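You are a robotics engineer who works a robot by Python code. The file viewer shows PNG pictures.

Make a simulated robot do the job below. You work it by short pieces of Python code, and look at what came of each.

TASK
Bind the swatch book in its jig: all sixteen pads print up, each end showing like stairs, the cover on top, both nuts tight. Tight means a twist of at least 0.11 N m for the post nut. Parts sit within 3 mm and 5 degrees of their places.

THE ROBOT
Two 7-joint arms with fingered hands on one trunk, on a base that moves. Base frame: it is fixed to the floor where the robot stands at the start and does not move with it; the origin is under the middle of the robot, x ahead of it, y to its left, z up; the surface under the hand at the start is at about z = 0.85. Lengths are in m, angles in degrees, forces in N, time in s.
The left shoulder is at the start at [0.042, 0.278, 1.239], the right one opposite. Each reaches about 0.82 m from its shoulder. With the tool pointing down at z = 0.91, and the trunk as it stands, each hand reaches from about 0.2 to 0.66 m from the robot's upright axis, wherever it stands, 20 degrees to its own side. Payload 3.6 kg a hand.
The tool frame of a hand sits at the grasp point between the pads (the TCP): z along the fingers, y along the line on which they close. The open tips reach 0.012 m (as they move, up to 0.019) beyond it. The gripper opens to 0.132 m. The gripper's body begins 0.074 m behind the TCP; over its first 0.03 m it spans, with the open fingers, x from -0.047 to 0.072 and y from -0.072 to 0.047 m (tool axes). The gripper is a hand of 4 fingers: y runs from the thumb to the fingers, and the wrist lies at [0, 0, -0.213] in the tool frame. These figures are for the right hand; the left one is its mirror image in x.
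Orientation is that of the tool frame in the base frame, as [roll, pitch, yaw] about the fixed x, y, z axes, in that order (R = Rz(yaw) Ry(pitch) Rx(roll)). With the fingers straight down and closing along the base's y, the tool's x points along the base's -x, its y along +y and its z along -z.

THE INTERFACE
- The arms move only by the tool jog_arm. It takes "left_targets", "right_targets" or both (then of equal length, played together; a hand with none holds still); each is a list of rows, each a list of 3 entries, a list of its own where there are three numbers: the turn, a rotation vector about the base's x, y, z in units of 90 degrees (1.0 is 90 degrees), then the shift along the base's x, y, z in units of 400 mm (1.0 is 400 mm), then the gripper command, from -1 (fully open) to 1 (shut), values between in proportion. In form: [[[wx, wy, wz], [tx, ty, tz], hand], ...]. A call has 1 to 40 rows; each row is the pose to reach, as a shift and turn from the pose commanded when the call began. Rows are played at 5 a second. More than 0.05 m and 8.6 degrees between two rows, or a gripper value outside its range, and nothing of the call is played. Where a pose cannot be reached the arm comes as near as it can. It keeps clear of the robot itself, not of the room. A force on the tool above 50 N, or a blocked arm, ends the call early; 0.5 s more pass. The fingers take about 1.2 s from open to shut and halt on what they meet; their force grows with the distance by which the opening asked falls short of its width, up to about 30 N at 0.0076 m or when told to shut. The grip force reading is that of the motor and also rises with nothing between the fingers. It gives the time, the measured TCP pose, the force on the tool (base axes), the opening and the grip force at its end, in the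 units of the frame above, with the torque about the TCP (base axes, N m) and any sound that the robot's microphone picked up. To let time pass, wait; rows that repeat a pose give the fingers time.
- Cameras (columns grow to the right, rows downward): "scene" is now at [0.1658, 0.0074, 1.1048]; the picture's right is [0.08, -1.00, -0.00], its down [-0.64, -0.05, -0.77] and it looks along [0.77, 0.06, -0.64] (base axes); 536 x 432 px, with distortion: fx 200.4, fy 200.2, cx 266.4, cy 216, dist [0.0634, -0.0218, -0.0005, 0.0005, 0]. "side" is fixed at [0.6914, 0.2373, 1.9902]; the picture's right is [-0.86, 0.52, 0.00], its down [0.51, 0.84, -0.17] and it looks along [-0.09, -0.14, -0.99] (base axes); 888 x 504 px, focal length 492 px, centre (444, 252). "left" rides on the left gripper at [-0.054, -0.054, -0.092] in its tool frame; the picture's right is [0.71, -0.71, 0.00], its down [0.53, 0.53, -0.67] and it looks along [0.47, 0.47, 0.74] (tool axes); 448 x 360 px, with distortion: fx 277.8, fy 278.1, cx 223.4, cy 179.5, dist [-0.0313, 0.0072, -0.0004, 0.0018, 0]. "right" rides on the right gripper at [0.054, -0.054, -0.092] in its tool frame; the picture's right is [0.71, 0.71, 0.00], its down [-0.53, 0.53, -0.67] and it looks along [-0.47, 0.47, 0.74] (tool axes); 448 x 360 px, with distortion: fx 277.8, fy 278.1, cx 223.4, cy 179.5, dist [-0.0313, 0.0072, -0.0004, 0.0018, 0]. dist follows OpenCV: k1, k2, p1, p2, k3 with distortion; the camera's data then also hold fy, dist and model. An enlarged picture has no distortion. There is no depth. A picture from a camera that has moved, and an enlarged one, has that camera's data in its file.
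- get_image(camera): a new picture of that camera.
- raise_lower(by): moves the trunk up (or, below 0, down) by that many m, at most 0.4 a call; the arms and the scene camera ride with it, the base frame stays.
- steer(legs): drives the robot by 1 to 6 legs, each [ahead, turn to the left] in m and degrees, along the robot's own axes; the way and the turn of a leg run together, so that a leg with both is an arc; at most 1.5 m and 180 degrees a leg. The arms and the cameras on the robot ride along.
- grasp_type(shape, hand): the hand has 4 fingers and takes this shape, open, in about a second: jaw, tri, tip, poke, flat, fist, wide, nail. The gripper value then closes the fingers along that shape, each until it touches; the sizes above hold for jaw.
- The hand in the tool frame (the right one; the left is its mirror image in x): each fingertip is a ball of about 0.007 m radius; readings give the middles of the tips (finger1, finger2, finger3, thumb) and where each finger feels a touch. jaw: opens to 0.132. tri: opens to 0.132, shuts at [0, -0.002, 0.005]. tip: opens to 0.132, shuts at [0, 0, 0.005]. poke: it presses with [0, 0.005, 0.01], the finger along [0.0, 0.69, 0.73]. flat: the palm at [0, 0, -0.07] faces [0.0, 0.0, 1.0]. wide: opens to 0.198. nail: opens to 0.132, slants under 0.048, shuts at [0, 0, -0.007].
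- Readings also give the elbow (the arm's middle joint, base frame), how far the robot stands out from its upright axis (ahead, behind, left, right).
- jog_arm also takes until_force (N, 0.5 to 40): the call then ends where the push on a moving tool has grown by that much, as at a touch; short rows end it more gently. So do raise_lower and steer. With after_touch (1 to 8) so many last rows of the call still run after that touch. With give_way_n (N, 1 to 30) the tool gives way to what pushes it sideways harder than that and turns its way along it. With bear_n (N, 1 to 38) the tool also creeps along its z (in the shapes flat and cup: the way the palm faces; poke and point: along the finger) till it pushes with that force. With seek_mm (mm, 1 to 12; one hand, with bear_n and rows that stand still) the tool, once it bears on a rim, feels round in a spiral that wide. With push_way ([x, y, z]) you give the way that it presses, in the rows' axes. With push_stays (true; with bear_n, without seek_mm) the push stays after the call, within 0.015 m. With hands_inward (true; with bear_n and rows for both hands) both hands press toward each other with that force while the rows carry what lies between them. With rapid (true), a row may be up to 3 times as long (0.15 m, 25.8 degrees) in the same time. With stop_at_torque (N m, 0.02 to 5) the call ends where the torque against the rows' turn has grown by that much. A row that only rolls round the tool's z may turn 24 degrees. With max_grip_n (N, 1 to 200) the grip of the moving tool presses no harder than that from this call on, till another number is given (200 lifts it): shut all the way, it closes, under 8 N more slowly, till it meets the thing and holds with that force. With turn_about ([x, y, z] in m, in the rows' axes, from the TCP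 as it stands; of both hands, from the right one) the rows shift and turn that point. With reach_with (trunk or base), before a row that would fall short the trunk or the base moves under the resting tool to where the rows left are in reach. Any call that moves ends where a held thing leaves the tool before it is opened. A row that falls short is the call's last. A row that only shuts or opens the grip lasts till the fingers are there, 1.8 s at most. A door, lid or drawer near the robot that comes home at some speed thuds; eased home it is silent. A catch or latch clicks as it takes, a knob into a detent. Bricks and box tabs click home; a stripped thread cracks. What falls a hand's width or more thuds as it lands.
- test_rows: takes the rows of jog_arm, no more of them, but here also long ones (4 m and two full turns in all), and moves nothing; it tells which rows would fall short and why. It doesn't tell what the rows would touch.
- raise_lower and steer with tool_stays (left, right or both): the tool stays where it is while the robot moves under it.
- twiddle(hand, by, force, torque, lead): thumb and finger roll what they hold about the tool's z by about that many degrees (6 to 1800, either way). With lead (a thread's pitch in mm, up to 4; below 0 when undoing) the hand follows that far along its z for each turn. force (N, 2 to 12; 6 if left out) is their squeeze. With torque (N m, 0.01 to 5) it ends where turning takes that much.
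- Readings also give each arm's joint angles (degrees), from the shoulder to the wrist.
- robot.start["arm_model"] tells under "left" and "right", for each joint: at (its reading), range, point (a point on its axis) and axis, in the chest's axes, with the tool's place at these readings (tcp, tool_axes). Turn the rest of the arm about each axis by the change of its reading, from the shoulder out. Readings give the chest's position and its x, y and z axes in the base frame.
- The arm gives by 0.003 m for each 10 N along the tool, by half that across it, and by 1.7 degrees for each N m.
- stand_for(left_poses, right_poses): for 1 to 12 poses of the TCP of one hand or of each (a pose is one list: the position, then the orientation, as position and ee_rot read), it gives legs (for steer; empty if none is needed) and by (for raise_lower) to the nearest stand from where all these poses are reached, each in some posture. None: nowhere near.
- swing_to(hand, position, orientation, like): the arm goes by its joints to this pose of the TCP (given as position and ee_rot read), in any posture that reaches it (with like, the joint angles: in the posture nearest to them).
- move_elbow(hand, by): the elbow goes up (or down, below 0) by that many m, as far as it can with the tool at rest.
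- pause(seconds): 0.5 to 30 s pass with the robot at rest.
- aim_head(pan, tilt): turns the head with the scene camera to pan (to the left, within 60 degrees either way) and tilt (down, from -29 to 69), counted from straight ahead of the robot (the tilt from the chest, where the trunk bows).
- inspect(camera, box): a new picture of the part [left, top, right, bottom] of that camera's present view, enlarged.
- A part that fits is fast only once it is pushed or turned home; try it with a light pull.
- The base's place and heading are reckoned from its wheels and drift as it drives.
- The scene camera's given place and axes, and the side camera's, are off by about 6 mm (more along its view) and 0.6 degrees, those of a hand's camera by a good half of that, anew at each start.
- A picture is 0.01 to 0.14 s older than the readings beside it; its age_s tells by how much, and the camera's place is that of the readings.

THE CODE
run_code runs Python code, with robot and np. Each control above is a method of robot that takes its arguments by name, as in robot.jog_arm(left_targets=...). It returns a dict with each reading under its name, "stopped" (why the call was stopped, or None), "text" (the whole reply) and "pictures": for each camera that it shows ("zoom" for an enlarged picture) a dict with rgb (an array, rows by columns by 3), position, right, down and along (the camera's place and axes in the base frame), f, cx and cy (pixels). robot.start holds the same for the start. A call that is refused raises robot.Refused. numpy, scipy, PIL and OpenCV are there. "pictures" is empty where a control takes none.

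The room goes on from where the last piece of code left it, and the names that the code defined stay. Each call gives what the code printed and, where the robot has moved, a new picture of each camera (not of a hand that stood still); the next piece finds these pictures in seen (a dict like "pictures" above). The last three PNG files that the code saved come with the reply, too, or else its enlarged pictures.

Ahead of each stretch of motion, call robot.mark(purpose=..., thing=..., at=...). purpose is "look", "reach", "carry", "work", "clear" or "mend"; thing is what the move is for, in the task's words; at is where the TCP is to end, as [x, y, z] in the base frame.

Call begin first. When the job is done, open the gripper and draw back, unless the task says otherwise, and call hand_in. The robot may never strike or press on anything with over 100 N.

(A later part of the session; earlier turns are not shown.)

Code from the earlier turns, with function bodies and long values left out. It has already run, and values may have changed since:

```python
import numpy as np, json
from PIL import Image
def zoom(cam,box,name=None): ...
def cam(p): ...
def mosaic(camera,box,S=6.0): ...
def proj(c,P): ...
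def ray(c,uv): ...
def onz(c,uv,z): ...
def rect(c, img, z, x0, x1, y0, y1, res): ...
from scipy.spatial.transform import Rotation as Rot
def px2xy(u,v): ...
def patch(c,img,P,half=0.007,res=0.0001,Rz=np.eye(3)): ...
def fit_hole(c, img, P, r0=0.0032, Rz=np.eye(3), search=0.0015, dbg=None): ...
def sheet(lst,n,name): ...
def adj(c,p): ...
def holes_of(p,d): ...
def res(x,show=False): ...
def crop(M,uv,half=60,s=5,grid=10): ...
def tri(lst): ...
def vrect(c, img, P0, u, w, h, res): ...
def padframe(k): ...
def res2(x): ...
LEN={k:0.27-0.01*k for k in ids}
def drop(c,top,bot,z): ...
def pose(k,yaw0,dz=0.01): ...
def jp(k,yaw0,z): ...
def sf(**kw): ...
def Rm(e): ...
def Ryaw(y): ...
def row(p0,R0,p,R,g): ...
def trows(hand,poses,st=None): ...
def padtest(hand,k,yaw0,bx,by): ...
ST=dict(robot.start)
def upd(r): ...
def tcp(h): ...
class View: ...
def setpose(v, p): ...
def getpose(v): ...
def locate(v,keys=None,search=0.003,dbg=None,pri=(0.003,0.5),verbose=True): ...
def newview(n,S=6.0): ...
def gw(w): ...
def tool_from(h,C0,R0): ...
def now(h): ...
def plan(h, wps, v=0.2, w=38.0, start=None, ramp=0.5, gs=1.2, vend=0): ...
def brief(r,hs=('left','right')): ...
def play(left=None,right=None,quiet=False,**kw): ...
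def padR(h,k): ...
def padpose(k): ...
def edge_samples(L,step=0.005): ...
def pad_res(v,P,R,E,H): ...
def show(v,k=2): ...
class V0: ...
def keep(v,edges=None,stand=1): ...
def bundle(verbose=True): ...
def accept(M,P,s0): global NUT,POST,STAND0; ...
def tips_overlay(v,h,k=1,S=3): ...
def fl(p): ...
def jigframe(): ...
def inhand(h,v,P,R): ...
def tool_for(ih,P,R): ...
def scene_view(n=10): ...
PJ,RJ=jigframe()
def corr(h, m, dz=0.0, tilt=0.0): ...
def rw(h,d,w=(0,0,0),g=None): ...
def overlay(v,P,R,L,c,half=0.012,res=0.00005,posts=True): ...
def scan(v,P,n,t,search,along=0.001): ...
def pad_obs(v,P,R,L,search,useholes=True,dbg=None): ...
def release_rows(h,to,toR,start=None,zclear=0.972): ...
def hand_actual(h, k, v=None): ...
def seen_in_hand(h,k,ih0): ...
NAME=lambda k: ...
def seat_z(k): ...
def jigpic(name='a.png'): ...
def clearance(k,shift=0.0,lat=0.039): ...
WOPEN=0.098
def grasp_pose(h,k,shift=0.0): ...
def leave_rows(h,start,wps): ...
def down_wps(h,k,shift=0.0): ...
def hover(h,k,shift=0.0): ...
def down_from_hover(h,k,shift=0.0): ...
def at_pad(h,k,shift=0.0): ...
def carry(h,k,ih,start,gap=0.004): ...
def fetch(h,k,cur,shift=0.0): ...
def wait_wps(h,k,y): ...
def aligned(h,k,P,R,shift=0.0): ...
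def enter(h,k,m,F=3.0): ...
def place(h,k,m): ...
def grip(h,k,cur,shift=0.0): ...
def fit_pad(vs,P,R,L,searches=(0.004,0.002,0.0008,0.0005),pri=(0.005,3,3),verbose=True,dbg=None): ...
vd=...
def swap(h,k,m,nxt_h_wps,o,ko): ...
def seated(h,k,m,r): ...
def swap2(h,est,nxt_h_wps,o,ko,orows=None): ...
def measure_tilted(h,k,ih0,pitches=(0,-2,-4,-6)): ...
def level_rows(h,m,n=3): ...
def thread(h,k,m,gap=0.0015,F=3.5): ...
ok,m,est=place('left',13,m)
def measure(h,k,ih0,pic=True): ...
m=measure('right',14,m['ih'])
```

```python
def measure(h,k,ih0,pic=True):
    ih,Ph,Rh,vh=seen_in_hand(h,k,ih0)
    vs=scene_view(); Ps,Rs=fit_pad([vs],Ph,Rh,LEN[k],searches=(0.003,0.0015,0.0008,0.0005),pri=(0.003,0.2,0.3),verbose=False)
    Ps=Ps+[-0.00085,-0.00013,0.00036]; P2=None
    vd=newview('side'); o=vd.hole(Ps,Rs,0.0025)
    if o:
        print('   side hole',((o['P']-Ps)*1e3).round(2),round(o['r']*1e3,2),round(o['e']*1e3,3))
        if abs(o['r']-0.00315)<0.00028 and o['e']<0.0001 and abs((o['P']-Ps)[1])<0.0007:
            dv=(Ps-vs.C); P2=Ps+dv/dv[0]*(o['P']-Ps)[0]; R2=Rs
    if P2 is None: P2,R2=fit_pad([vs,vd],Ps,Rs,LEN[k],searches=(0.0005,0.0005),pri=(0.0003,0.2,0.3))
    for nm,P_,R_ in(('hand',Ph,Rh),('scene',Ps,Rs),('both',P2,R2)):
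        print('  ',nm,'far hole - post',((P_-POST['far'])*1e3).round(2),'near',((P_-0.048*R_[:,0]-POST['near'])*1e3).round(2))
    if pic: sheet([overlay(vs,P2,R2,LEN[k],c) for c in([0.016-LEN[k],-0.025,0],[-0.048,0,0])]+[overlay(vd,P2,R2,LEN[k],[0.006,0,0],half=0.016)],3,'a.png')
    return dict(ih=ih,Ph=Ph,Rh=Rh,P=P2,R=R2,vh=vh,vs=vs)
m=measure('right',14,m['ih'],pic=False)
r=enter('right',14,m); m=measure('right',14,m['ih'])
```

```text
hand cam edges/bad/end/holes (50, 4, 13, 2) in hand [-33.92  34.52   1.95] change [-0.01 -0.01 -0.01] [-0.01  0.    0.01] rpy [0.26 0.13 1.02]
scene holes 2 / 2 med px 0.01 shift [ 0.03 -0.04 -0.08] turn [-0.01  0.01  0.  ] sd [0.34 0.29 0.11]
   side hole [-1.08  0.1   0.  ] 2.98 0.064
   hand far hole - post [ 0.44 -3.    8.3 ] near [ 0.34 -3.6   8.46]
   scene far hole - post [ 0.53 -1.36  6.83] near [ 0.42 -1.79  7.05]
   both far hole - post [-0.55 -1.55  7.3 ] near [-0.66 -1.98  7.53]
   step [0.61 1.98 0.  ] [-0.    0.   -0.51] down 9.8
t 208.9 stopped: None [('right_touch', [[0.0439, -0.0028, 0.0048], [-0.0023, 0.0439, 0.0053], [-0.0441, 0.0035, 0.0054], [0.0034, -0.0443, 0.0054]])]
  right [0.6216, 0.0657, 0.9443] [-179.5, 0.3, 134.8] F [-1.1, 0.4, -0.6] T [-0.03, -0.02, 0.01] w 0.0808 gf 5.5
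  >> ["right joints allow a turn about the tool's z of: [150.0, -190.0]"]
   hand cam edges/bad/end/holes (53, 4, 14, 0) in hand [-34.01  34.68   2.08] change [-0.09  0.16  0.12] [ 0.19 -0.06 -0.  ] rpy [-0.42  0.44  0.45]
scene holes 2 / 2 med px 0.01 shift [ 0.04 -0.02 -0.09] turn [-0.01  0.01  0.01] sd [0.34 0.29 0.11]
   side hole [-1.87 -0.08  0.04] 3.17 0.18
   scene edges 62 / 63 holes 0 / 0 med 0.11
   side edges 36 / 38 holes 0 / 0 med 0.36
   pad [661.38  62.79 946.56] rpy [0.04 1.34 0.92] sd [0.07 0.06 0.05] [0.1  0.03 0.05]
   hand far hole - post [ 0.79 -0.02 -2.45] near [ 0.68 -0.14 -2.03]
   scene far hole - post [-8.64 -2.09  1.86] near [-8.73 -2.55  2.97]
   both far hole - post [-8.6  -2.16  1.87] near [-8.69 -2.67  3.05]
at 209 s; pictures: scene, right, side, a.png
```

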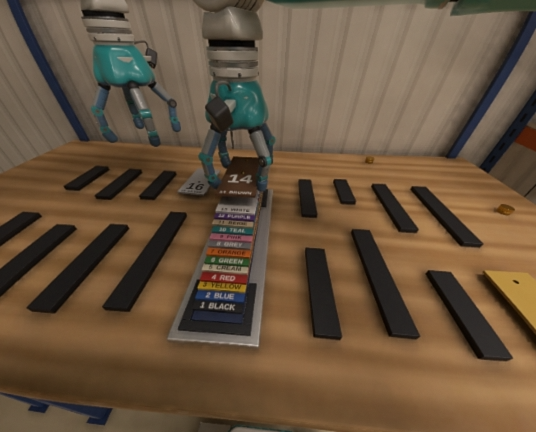

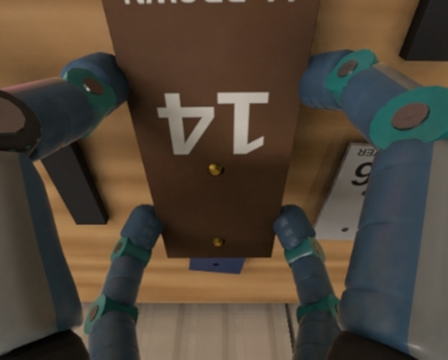

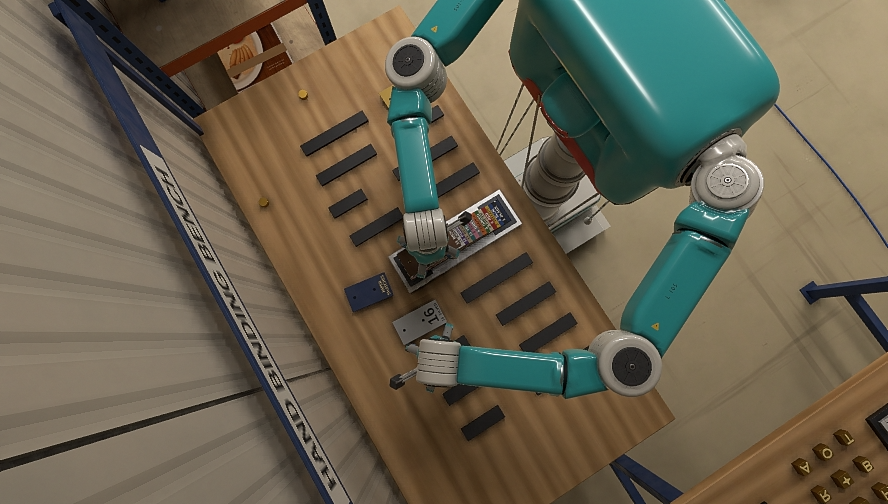

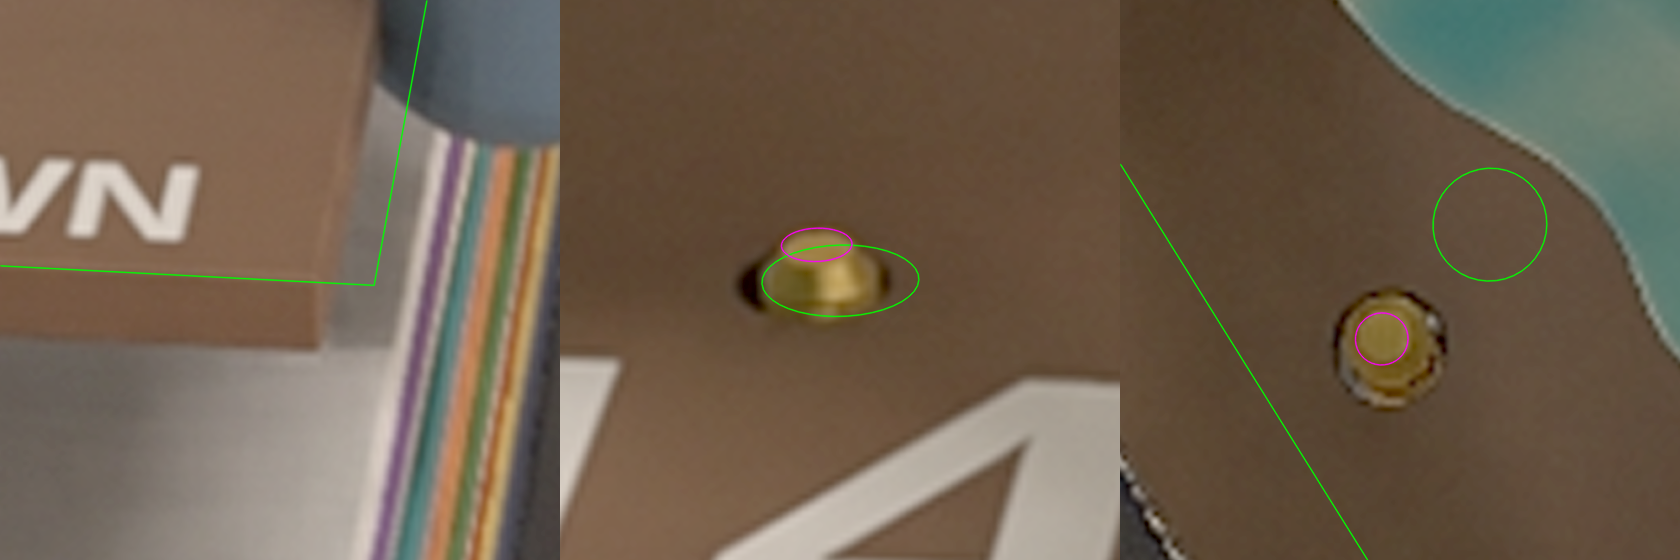

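```python
m['P']=POST['far']+[0,0.0003,-0.0024]; m['R']=Rot.from_euler('xyz',[-0.4,0.4,0.31],degrees=True).as_matrix()
r,est=thread('right',14,m); est=(est[0],now('right')[1])
if seated('right',14,m,r):
    rows=leave_rows('right',est,down_wps('right',15)); t_=robot.test_rows(right_targets=rows)['text']; print(t_.split('\n')[0])
    if 'every row' in t_:
        robot.mark(purpose='reach',thing='pad 15',at=fl(grasp_pose('right',15)[0]))
        r=play(right=rows)
        cur=at_pad('right',15); jigpic('b.png')
        m=fetch('right',15,cur)
```

```text
step [ 0.06 -0.3   0.  ] [-0.  0. -0.] down 18.4 rows 8
t 211.0 stopped: None [('right_touch', [[0.0441, -0.0027, 0.006], [-0.003, 0.0439, 0.0053], [-0.0438, 0.0028, 0.0052], [0.0031, -0.0446, 0.0057]])]
  right [0.6228, 0.0655, 0.9258] [-179.5, 0.3, 134.8] F [-0.5, 0.1, 1.2] T [0.01, -0.01, -0.03] w 0.081 gf 6.2
  >> ["right joints allow a turn about the tool's z of: [150.0, -190.0]"]
   gap mm 2.8 True
every row is in reach
t 217.1 stopped: None []
  right [0.4601, -0.3189, 0.8681] [179.6, 0.0, 136.4] F [0.5, 0.0, 0.1] T [0.01, -0.02, 0.01] w 0.0946 gf 0.1
  >> ["right joints allow a turn about the tool's z of: [180.0, -200.0]"]
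   right edges 60 bad 0 holes 2 tool by pad [ 460.7 -319.5  868.2] minus reading [ 0.53 -0.5   0.83] [-0.03  0.07  0.09]
   off by [ 1.06 -0.82  0.47] [ 0.28 -0.25 -0.09]
t 218.2 stopped: None [('right_touch', [[0.0448, -0.0037, 0.0047], [-0.0044, 0.0438, 0.0051], [-0.0445, 0.0043, 0.0048], [0.0043, -0.045, 0.0055]])]
  right [0.46, -0.3187, 0.8681] [179.6, 0.0, 136.4] F [-0.6, 1.1, -0.2] T [0.0, -0.01, -0.01] w 0.0848 gf 5.7
  >> ["right joints allow a turn about the tool's z of: [180.0, -200.0]"]
   in hand [-30.17  29.82   2.73] mid z 2.62 52 5 2
t 222.5 stopped: None [('right_touch', [[0.0432, -0.0026, 0.0055], [-0.0026, 0.0436, 0.0048], [-0.0454, 0.0028, 0.0056], [0.0027, -0.0443, 0.0044]])]
  right [0.6261, 0.0658, 0.9546] [179.8, 0.0, 135.4] F [0.1, 0.3, 0.7] T [0.0, 0.01, 0.03] w 0.082 gf 5.7
  >> ["right joints allow a turn about the tool's z of: [160.0, -190.0]"]
   hand cam edges/bad/end/holes (47, 8, 14, 2) in hand [-30.25  29.81   2.92] change [-0.07 -0.01  0.18] [-0.05  0.02 -0.15] rpy [-0.07 -0.1   0.59]
scene holes 2 / 2 med px 0.06 shift [-0.05 -0.09 -0.08] turn [-0.01  0.   -0.  ] sd [0.35 0.34 0.48]
   side hole [ 0.08  0.08 -0.  ] 3.29 0.032
   hand far hole - post [-0.06  0.33  8.35] near [-0.17  0.09  8.32]
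   scene far hole - post [-0.36  0.47  8.65] near [-0.47  0.34  8.72]
   both far hole - post [-0.28  0.49  8.62] near [-0.39  0.36  8.68]
at 222 s; pictures: scene, right, side, b.png, a.png
```

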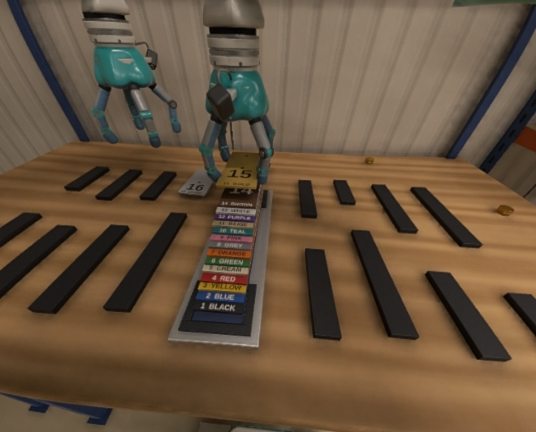

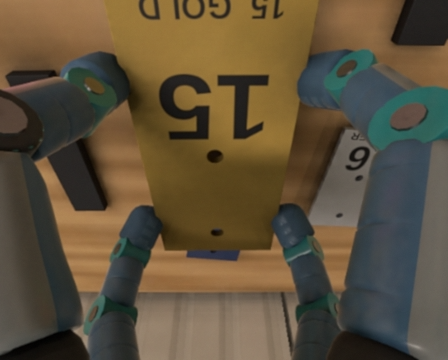

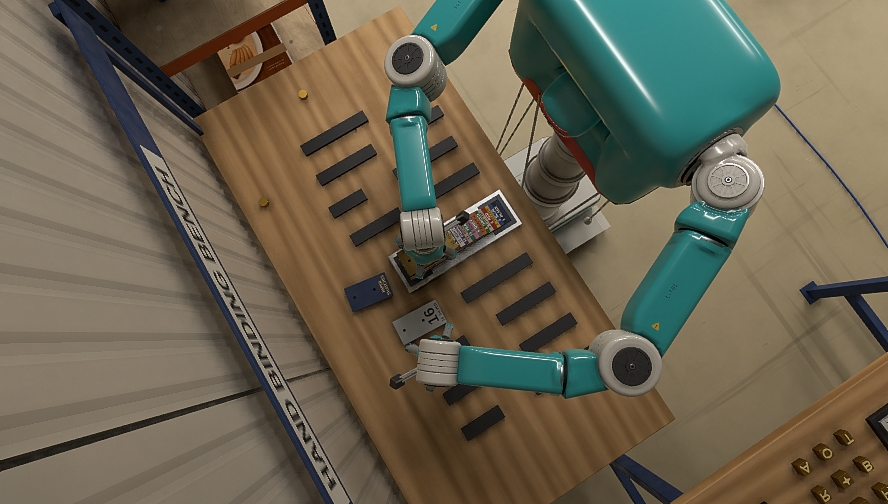

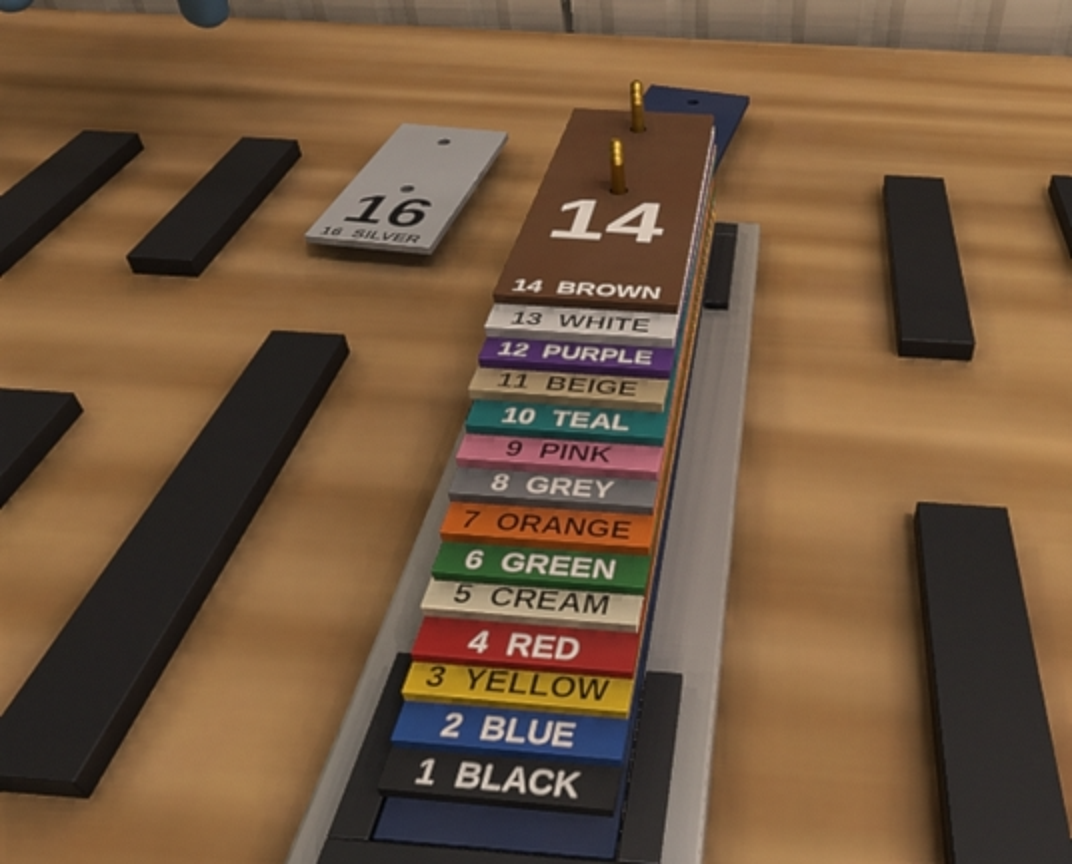

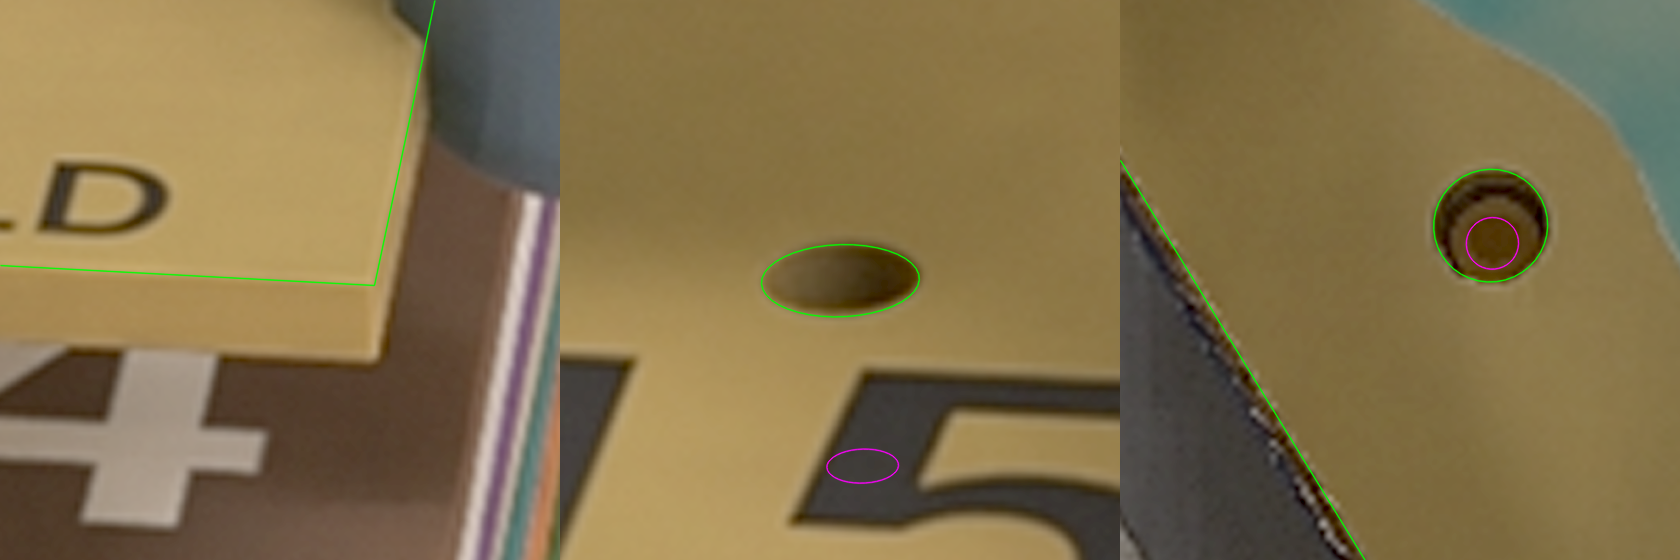

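```python
def place1(h,k,m,gap=0.0015):
    d,w,tp=corr(h,m); mid=m['P']-(LEN[k]/2-0.016)*m['R'][:,0]
    D=mid[2]-seat_z(k)-gap; n=int(np.ceil((D-0.0005)/0.002)); zs=np.linspace(0.0005,D,n+1)
    print('   step',(d*1e3).round(2),w.round(2),'down',round(D*1e3,1),'rows',len(zs))
    robot.mark(purpose='carry',thing=NAME(k),at=fl(tp-[0,0,D]))
    r=play(**{h:[rw(h,d-[0,0,z],w) for z in zs]},until_force=3)
    return seated(h,k,m,r),(tp-[0,0,D],now(h)[1])
ok,est=place1('right',15,m)
zn=zoom('side',[480,0,780,270]); print(zn['f'],zn['cx'],zn['cy'],zn['rgb'].shape)
Image.fromarray(zn['rgb']).resize((zn['rgb'].shape[1]*2,zn['rgb'].shape[0]*2),Image.BICUBIC).save('a.png')
jigpic('b.png')
```

```text
step [ 0.34 -0.37  0.  ] [ 0.    0.   -0.16] down 25.1 rows 14
t 225.0 stopped: stopped in row 10 (right hand): the force on the tool changed by as much as was asked; the commanded pose now lies on the row's line, as far along as the tool got [('right_touch', [[0.0442, -0.0035, 0.0064], [-0.0031, 0.0439, 0.0049], [-0.0437, 0.0025, 0.0046], [0.0032, -0.0446, 0.0054]])]
  right [0.6281, 0.0653, 0.9424] [-180.0, 0.1, 134.9] F [-0.2, -0.3, -0.8] T [0.02, 0.01, -0.01] w 0.082 gf 6.1
  >> ["right joints allow a turn about the tool's z of: [160.0, -190.0]", "stopped in row 10 (right hand): the force on the tool changed by as much as was asked; the commanded pose now lies on the row's line, as far along as the tool got"]
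   gap mm 14.0 False
918.2 96.8 470.4 (504, 888, 3)
at 225 s; pictures: scene, right, side, a.png, b.png
```

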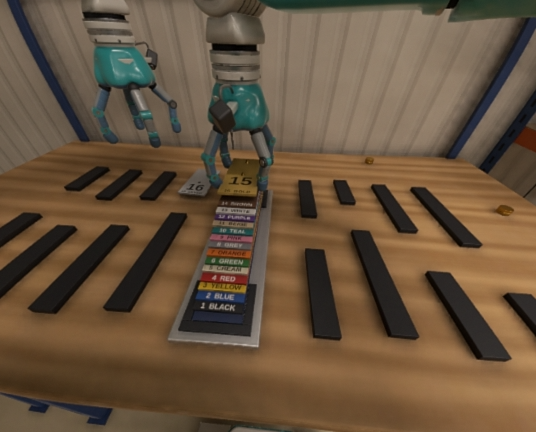

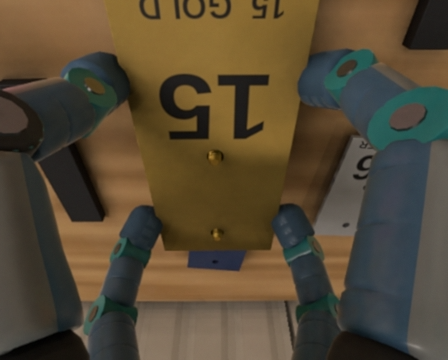

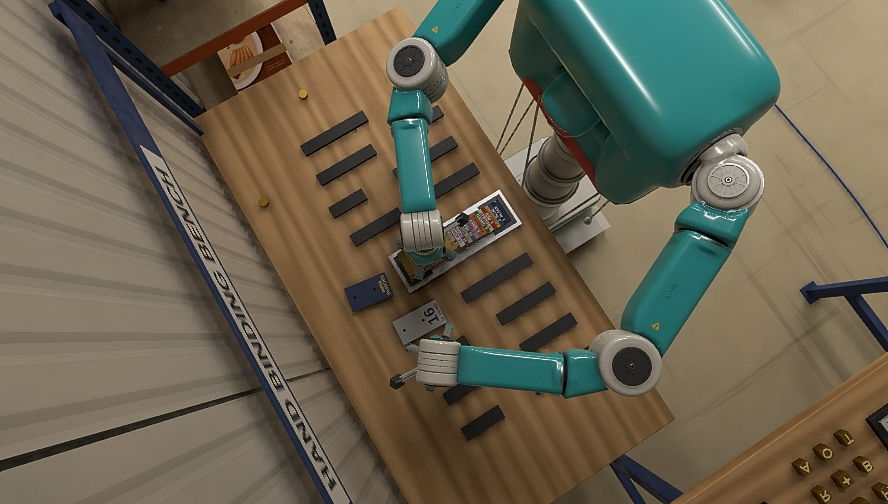

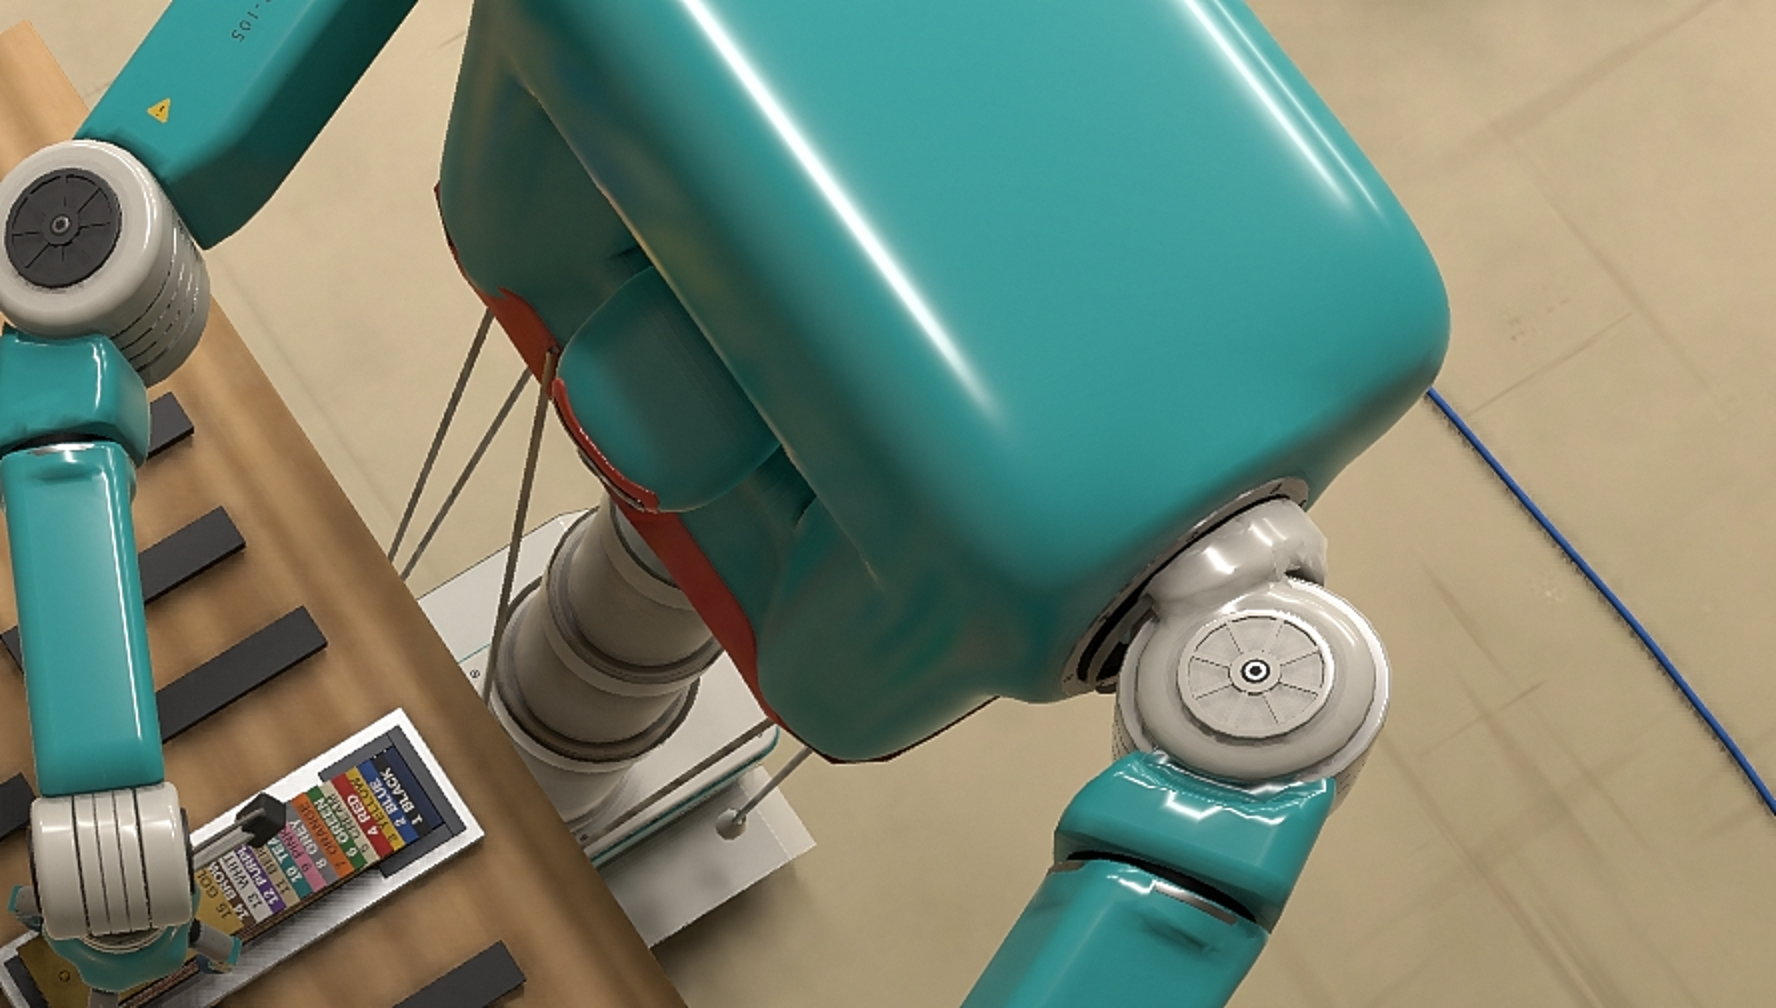

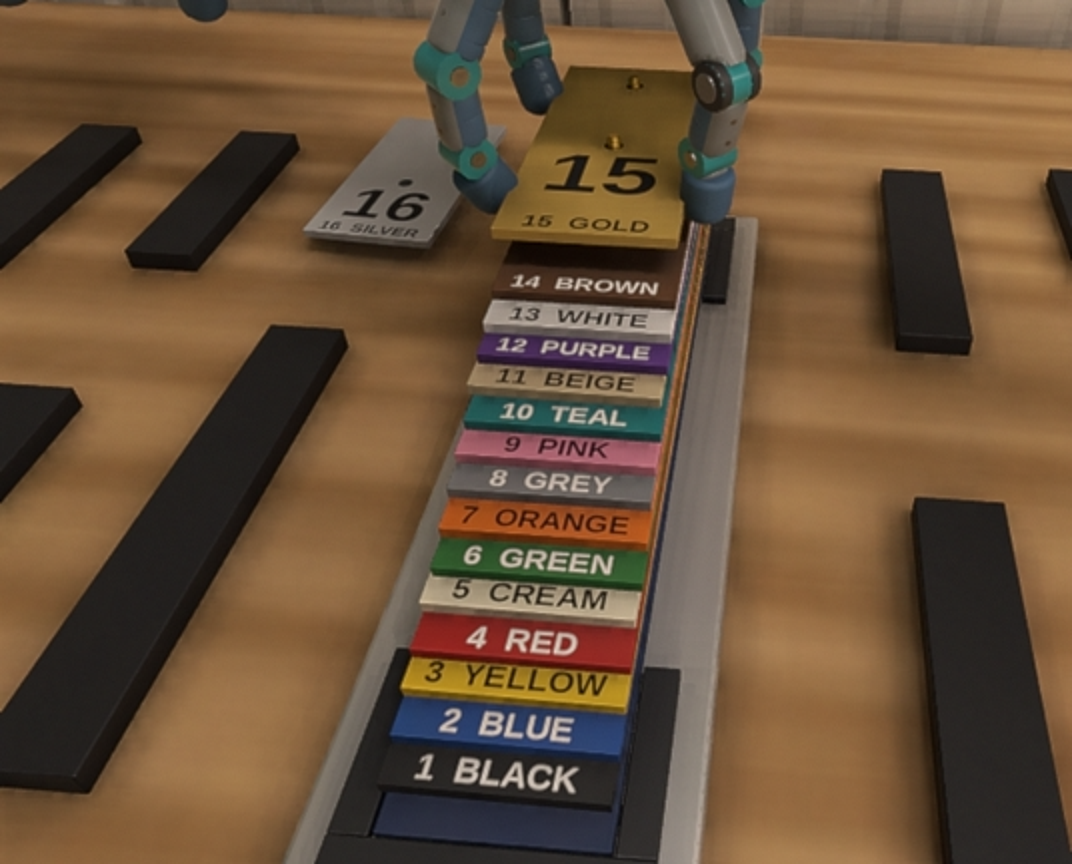

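```python
print(r['text'] if False else ST['text'])
def look_holes(h,k,ih0):
    ih,Ph,Rh,vh=seen_in_hand(h,k,ih0); vs=newview('scene'); vd=newview('side')
    P=np.r_[POST['far'][:2],Ph[2]]; 
    sheet([overlay(vh,Ph,Rh,LEN[k],c,half=0.007,posts=False) for c in([0,0,0],[-0.048,0,0])]+[overlay(vd,P,RJ,LEN[k],[0,0,0],half=0.007)]+[overlay(vs,P,RJ,LEN[k],c,half=0.007) for c in([0,0,0],[-0.048,0,0])],3,'a.png')
    print((Ph-POST['far'])*1e3)
    return ih,Ph,Rh
ih,Ph,Rh=look_holes('right',15,m['ih'])
```

```text
clock: 225.0
left_position: [0.7181, 0.2697, 0.9688]
left_ee_rot: [179.8, 0.1, -138.6]
left_force: [-0.1, 1.0, -0.2]
left_wrist_torque: [0.01, 0.03, 0.04]
left_grip_width: 0.0963
left_gripper_force: 0.1
left_shape: jaw
left_fingertips: [[-0.0555, 0.0004, 0.0047], [-0.0005, 0.0559, 0.0055], [0.0551, 0.0003, 0.0061], [0.0006, -0.0563, 0.0055]]
left_joint angles: [72.8, 45.2, -66.8, 68.7, -96.3, 87.2, -11.8]
left_elbow: [0.469, 0.4199, 1.2019]
right_position: [0.6281, 0.0653, 0.9424]
right_ee_rot: [-180.0, 0.1, 134.9]
right_force: [-0.2, -0.3, -0.8]
right_wrist_torque: [0.02, 0.01, -0.01]
right_grip_width: 0.082
right_gripper_force: 6.1
right_shape: jaw
right_fingertips: [[0.0467, -0.0002, 0.006], [-0.0001, 0.0471, 0.0051], [-0.0466, 0.0, 0.0049], [-0.0001, -0.0475, 0.0055]]
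right_touch: [[0.0442, -0.0035, 0.0064], [-0.0031, 0.0439, 0.0049], [-0.0437, 0.0025, 0.0046], [0.0032, -0.0446, 0.0054]]
right_joint angles: [79.6, 2.0, -65.5, 55.1, 72.0, -89.8, 21.0]
right_elbow: [0.4828, -0.1867, 1.1693]
right joints allow a turn about the tool's z of: [160.0, -190.0]
trunk travel left (down, up): [-0.501, 0.174]
robot x, y, heading: [0.1522, 0.0016, -0.1]
stands out: [0.674, 0.261, 0.485, 0.354]
chest position: [0.155, 0.0004, 1.2238]
chest axes: [[0.9999, 0.0017, -0.0109], [-0.0017, 1.0, -0.0001], [0.0109, 0.0001, 0.9999]]
head pan, tilt: [4.7, 39.8]
stopped in row 10 (right hand): the force on the tool changed by as much as was asked; the commanded pose now lies on the row's line, as far along as the tool got
   hand cam edges/bad/end/holes (46, 6, 14, 0) in hand [-30.31  30.     2.93] change [-0.06  0.2   0.02] [ 0.16 -0.18  0.04] rpy [-0.38  0.06  0.05]
[ 0.15336262  0.03623399 -3.90957238]
at 225 s; pictures: a.png
```

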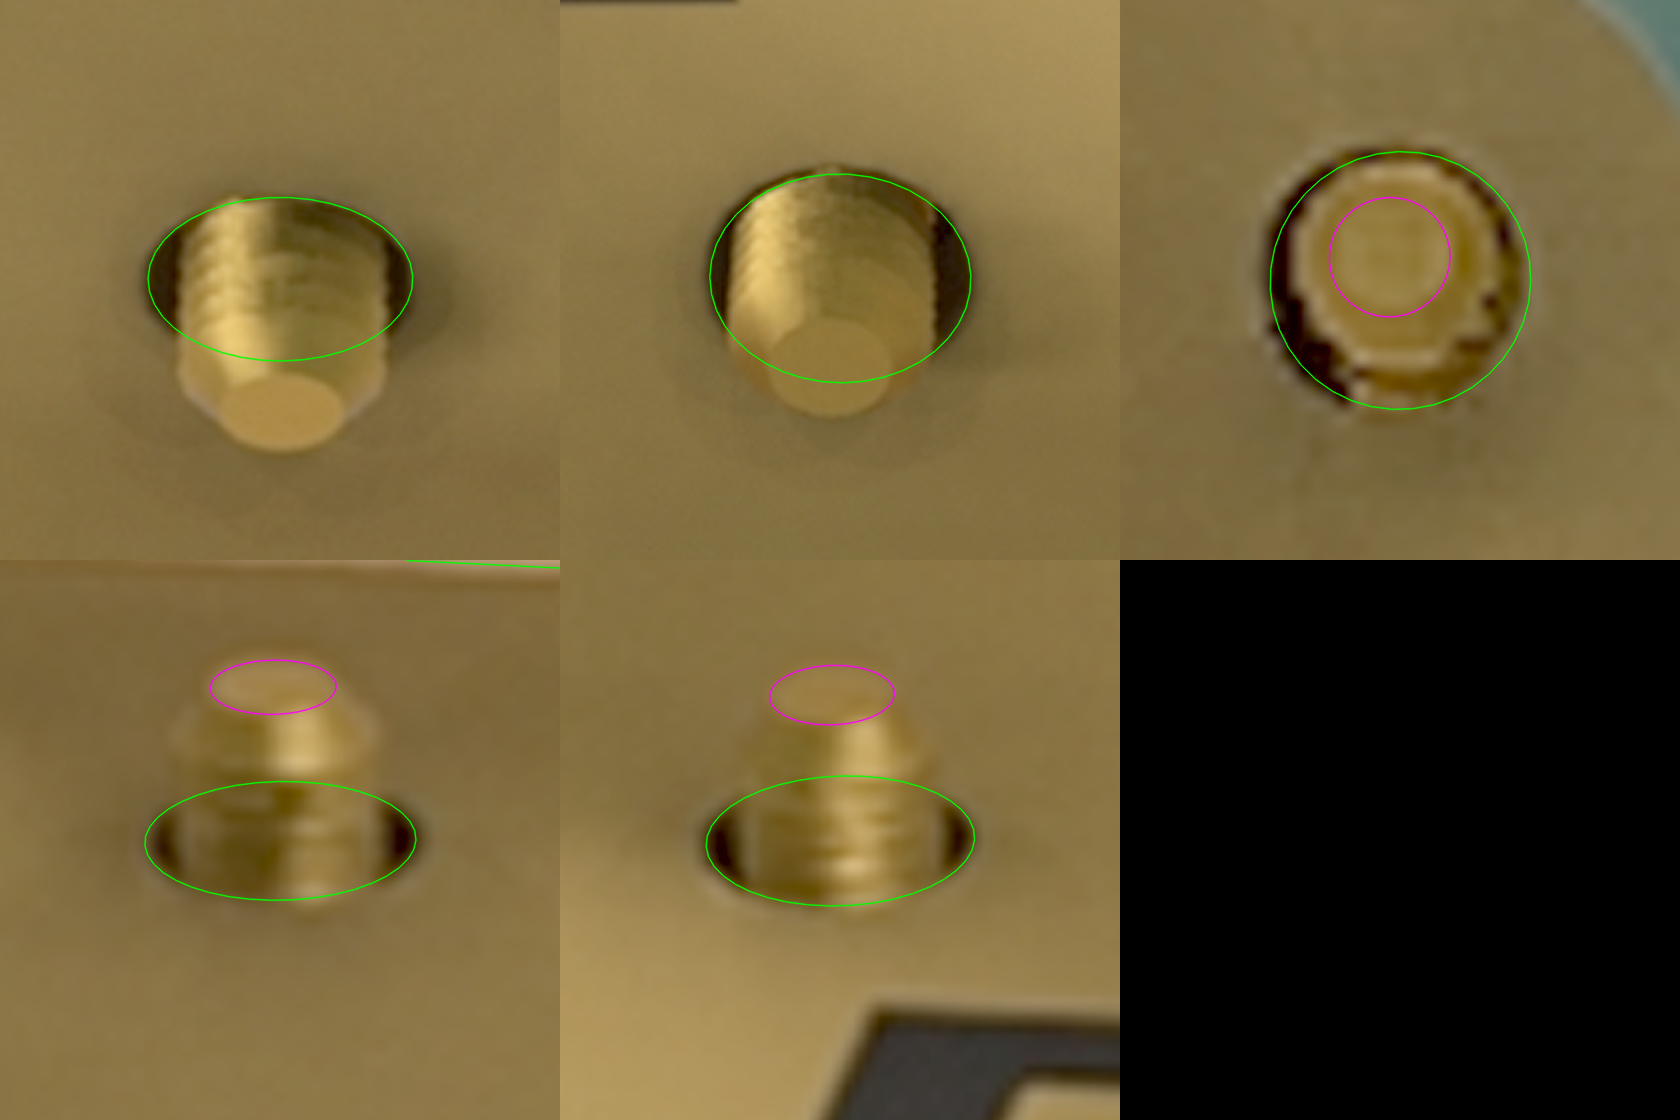

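```python
r=play(right=[rw('right',[0,0,-z]) for z in(0.001,0.003,0.005,0.007,0.009,0.011,0.0125)],until_force=3.5)
ok=seated('right',15,m,r); est=now('right')
jigpic('b.png')
cz0=dict(C=vd.C,R=vd.R,f=zn['f']*2,cx=zn['cx']*2+0.5,cy=zn['cy']*2+0.5)
czA=dict(cz0); czA['C']=cz0['C']+[0.1505,0.0005,0]     # the first picture, in the frame of the robot as it stands now
for nm,a,b in [('left rear stay foot',(856,745),(730,823)),('chest stay top',(775,225),(553,352)),('chest left front corner',(1060,623),(835,762)),('chest right corner',(657,65),(437,187)),('base corner',(930,772),(815,846))]:
    P,e=tri([(czA,a),(cz0,b)]); print(nm,(P-[0.1522,0.0016,0]).round(3),e)
```

```text
t 226.9 stopped: None [('right_touch', [[0.0441, -0.0031, 0.006], [-0.0028, 0.0441, 0.0048], [-0.0444, 0.0028, 0.0054], [0.0028, -0.0449, 0.0061]])]
  right [0.6279, 0.0653, 0.931] [-180.0, 0.1, 134.9] F [0.6, -0.4, 0.0] T [-0.05, 0.0, 0.0] w 0.0816 gf 6.3
  >> ["right joints allow a turn about the tool's z of: [160.0, -190.0]"]
   gap mm 0.8 True
left rear stay foot [-0.128  0.155  0.237] [array([0.1, 0.1]), array([-0.1, -0.1])]
chest stay top [ 0.105 -0.084  1.029] [array([-0.4, -1. ]), array([0.5, 1. ])]
chest left front corner [0.103 0.193 1.025] [array([0.1, 0.1]), array([-0.1, -0.1])]
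chest right corner [ 0.106 -0.203  1.028] [array([-0.6, -1.4]), array([0.6, 1.4])]
base corner [-0.246  0.215  0.093] [array([0.7, 0.9]), array([-0.6, -0.9])]
at 227 s; pictures: scene, right, side, b.png
```

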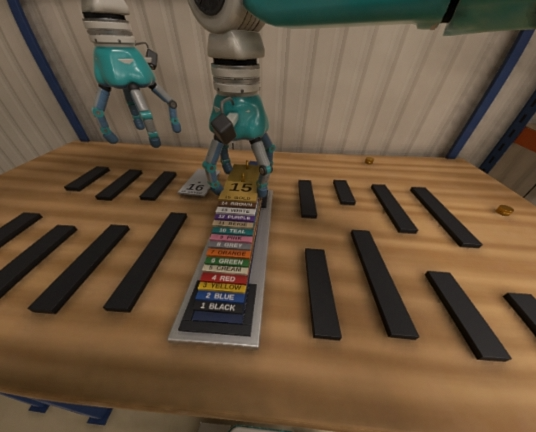

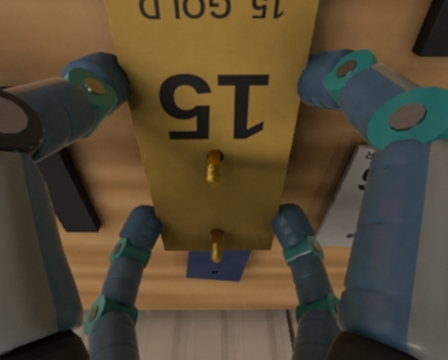

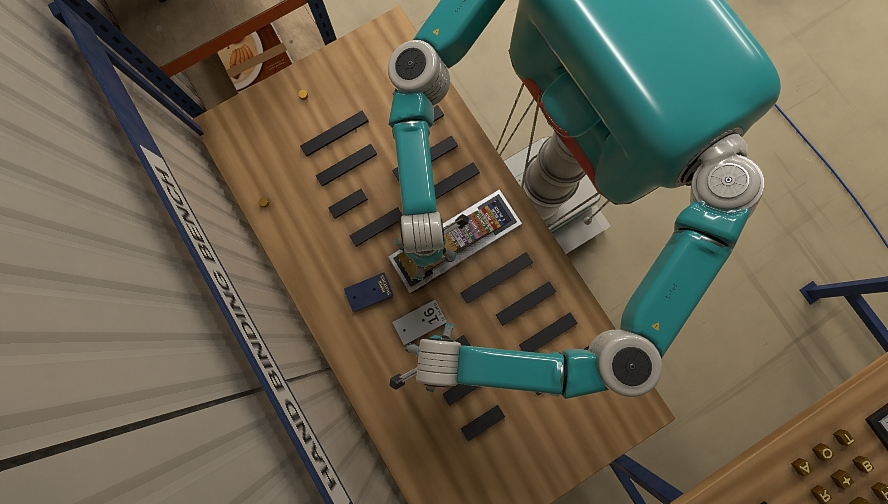

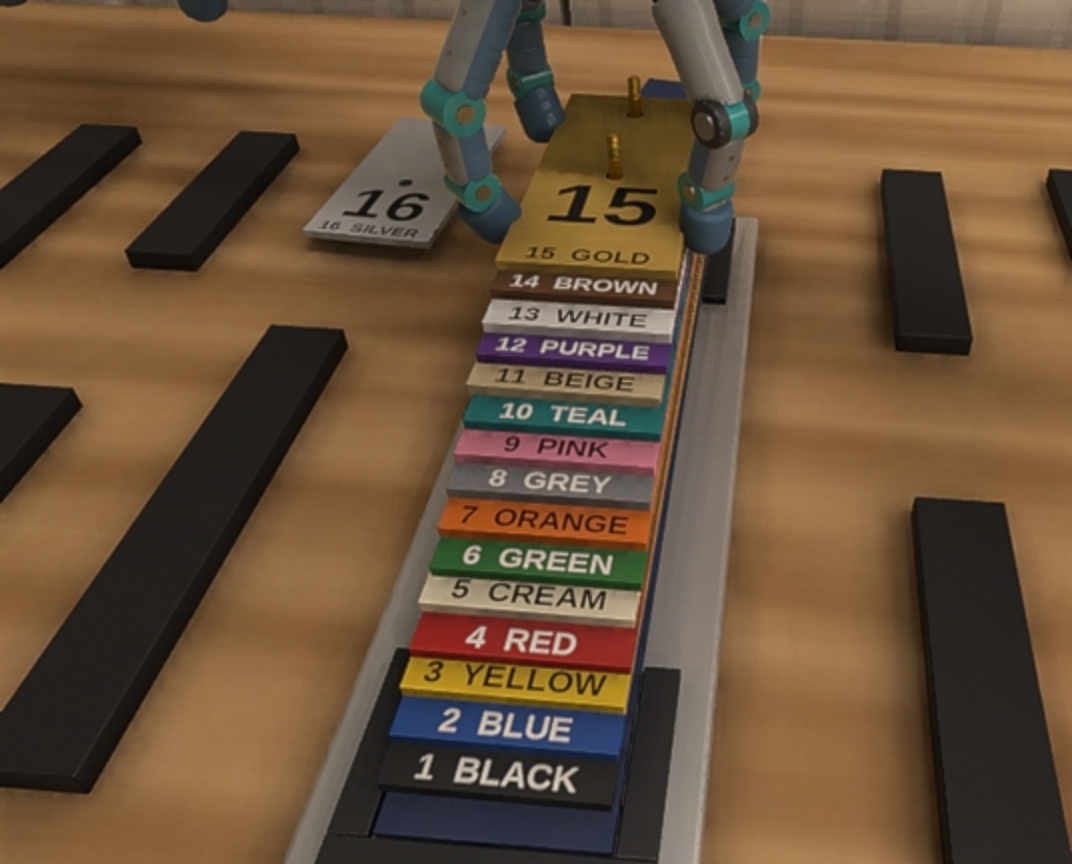

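```python
TURN=30.
def unturn(p,a=TURN):
    c=np.array([0.1522,0.0016,0]); return c+Rot.from_euler('z',-a,degrees=True).apply(np.array(p)-c)
gc,Rc=grasp_pose('right',17)
pw=unturn(np.r_[gc[:2],0.985]); Rw=Rot.from_euler('z',-TURN,degrees=True)*Rc; print(pw)
cur=hand_actual('left',16); p,_=now('left')
if np.abs(cur[0]-p).max()>0.003: cur=now('left')
g,R=grasp_pose('left',16)
L=[rw('left',[0,0,0])]*6+plan('left',[(g+[0,0,0.075],R,gw(WOPEN),0.04,0.1),(g+[0,0,0.02],None,None,0.005,0.15),(g,None,None,0,0.06)],start=cur)
cur,m=swap2('right',est,[(pw,Rw,None,0)],'left',16,orows=L)
```

```text
[ 0.73124717 -0.25999382  0.985     ]
   left edges 43 bad 0 holes 0 tool by pad [719.3 270.4 969.3] minus reading [2.72 1.68 1.9 ] [ 0.15  0.04 -0.16]
every row is in reach
t 231.6 stopped: None []
  left [0.7173, 0.1823, 0.8677] [179.8, 0.1, -138.6] F [0.2, 0.2, -0.5] T [-0.01, -0.01, -0.01] w 0.0963 gf 0.0
  right [0.7315, -0.2618, 0.9843] [179.7, -0.3, 96.6] F [0.3, 0.3, -0.4] T [0.0, 0.01, 0.01] w 0.095 gf 0.0
  >> ["left joints allow a turn about the tool's z of: [160.0, -180.0]", "right joints allow a turn about the tool's z of: [150.0, -200.0]"]
   left edges 67 bad 3 holes 1 tool by pad [719.2 183.4 867.1] minus reading [0.32 0.72 0.24] [-0.11 -0.07 -0.03]
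   off by [-0.57 -0.57 -0.56] [ 0.16  0.06 -0.21]
t 232.7 stopped: None [('left_touch', [None, [0.0045, 0.0451, 0.0061], [0.0458, 0.0044, 0.0053], None])]
  left [0.7174, 0.1823, 0.8678] [179.8, 0.1, -138.6] F [-0.2, 0.5, 0.5] T [-0.01, 0.01, 0.03] w 0.0868 gf 6.3
  >> ["left joints allow a turn about the tool's z of: [160.0, -180.0]"]
t 233.2 stopped: None [('left_touch', [[-0.0434, -0.0039, 0.0045], [0.0025, 0.0443, 0.0054], [0.0454, 0.0026, 0.0055], [-0.0035, -0.0448, 0.0043]])]
  left [0.7174, 0.1823, 0.8678] [179.8, 0.1, -138.6] F [0.1, 0.6, 0.9] T [-0.01, 0.01, -0.03] w 0.0814 gf 6.2
  >> ["left joints allow a turn about the tool's z of: [160.0, -180.0]"]
   in hand [-27.09 -28.7    1.16] mid z 1.2 56 9 2
t 235.9 stopped: None [('left_touch', [[-0.043, -0.0026, 0.0048], [0.0026, 0.0445, 0.0052], [0.0445, 0.0032, 0.0047], [-0.0029, -0.0451, 0.0047]])]
  left [0.6288, 0.0652, 0.9545] [-179.8, -0.2, -134.2] F [0.9, 0.4, -0.6] T [0.0, 0.02, -0.01] w 0.0813 gf 6.2
  >> ["left joints allow a turn about the tool's z of: [190.0, -150.0]"]
   hand cam edges/bad/end/holes (54, 11, 28, 2) in hand [-27.13 -28.83   1.15] change [-0.04 -0.12 -0.01] [-0.06 -0.22  0.04] rpy [-0.23 -0.17  0.62]
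scene holes 0 / 0 med px None shift [0. 0. 0.] turn [-0. -0. -0.] sd [0.5 0.5 0.5]
   side hole [-1.8  -1.91  0.07] 3.3 0.073
   scene edges 47 / 47 holes 1 / 1 med 0.19
   side edges 22 / 22 holes 0 / 0 med 0.36
   pad [671.66  66.35 949.9 ] rpy [-0.18  2.26  2.03] sd [0.11 0.06 0.06] [0.12 0.04 0.07]
   hand far hole - post [ 0.03 -1.5   6.36] near [-0.08 -1.76  6.27]
   scene far hole - post [1.89 1.39 5.13] near [1.84 0.04 7.04]
   both far hole - post [1.68 1.4  5.21] near [ 1.64 -0.04  7.16]
at 236 s; pictures: scene, right, left, side, b.png, a.png
```

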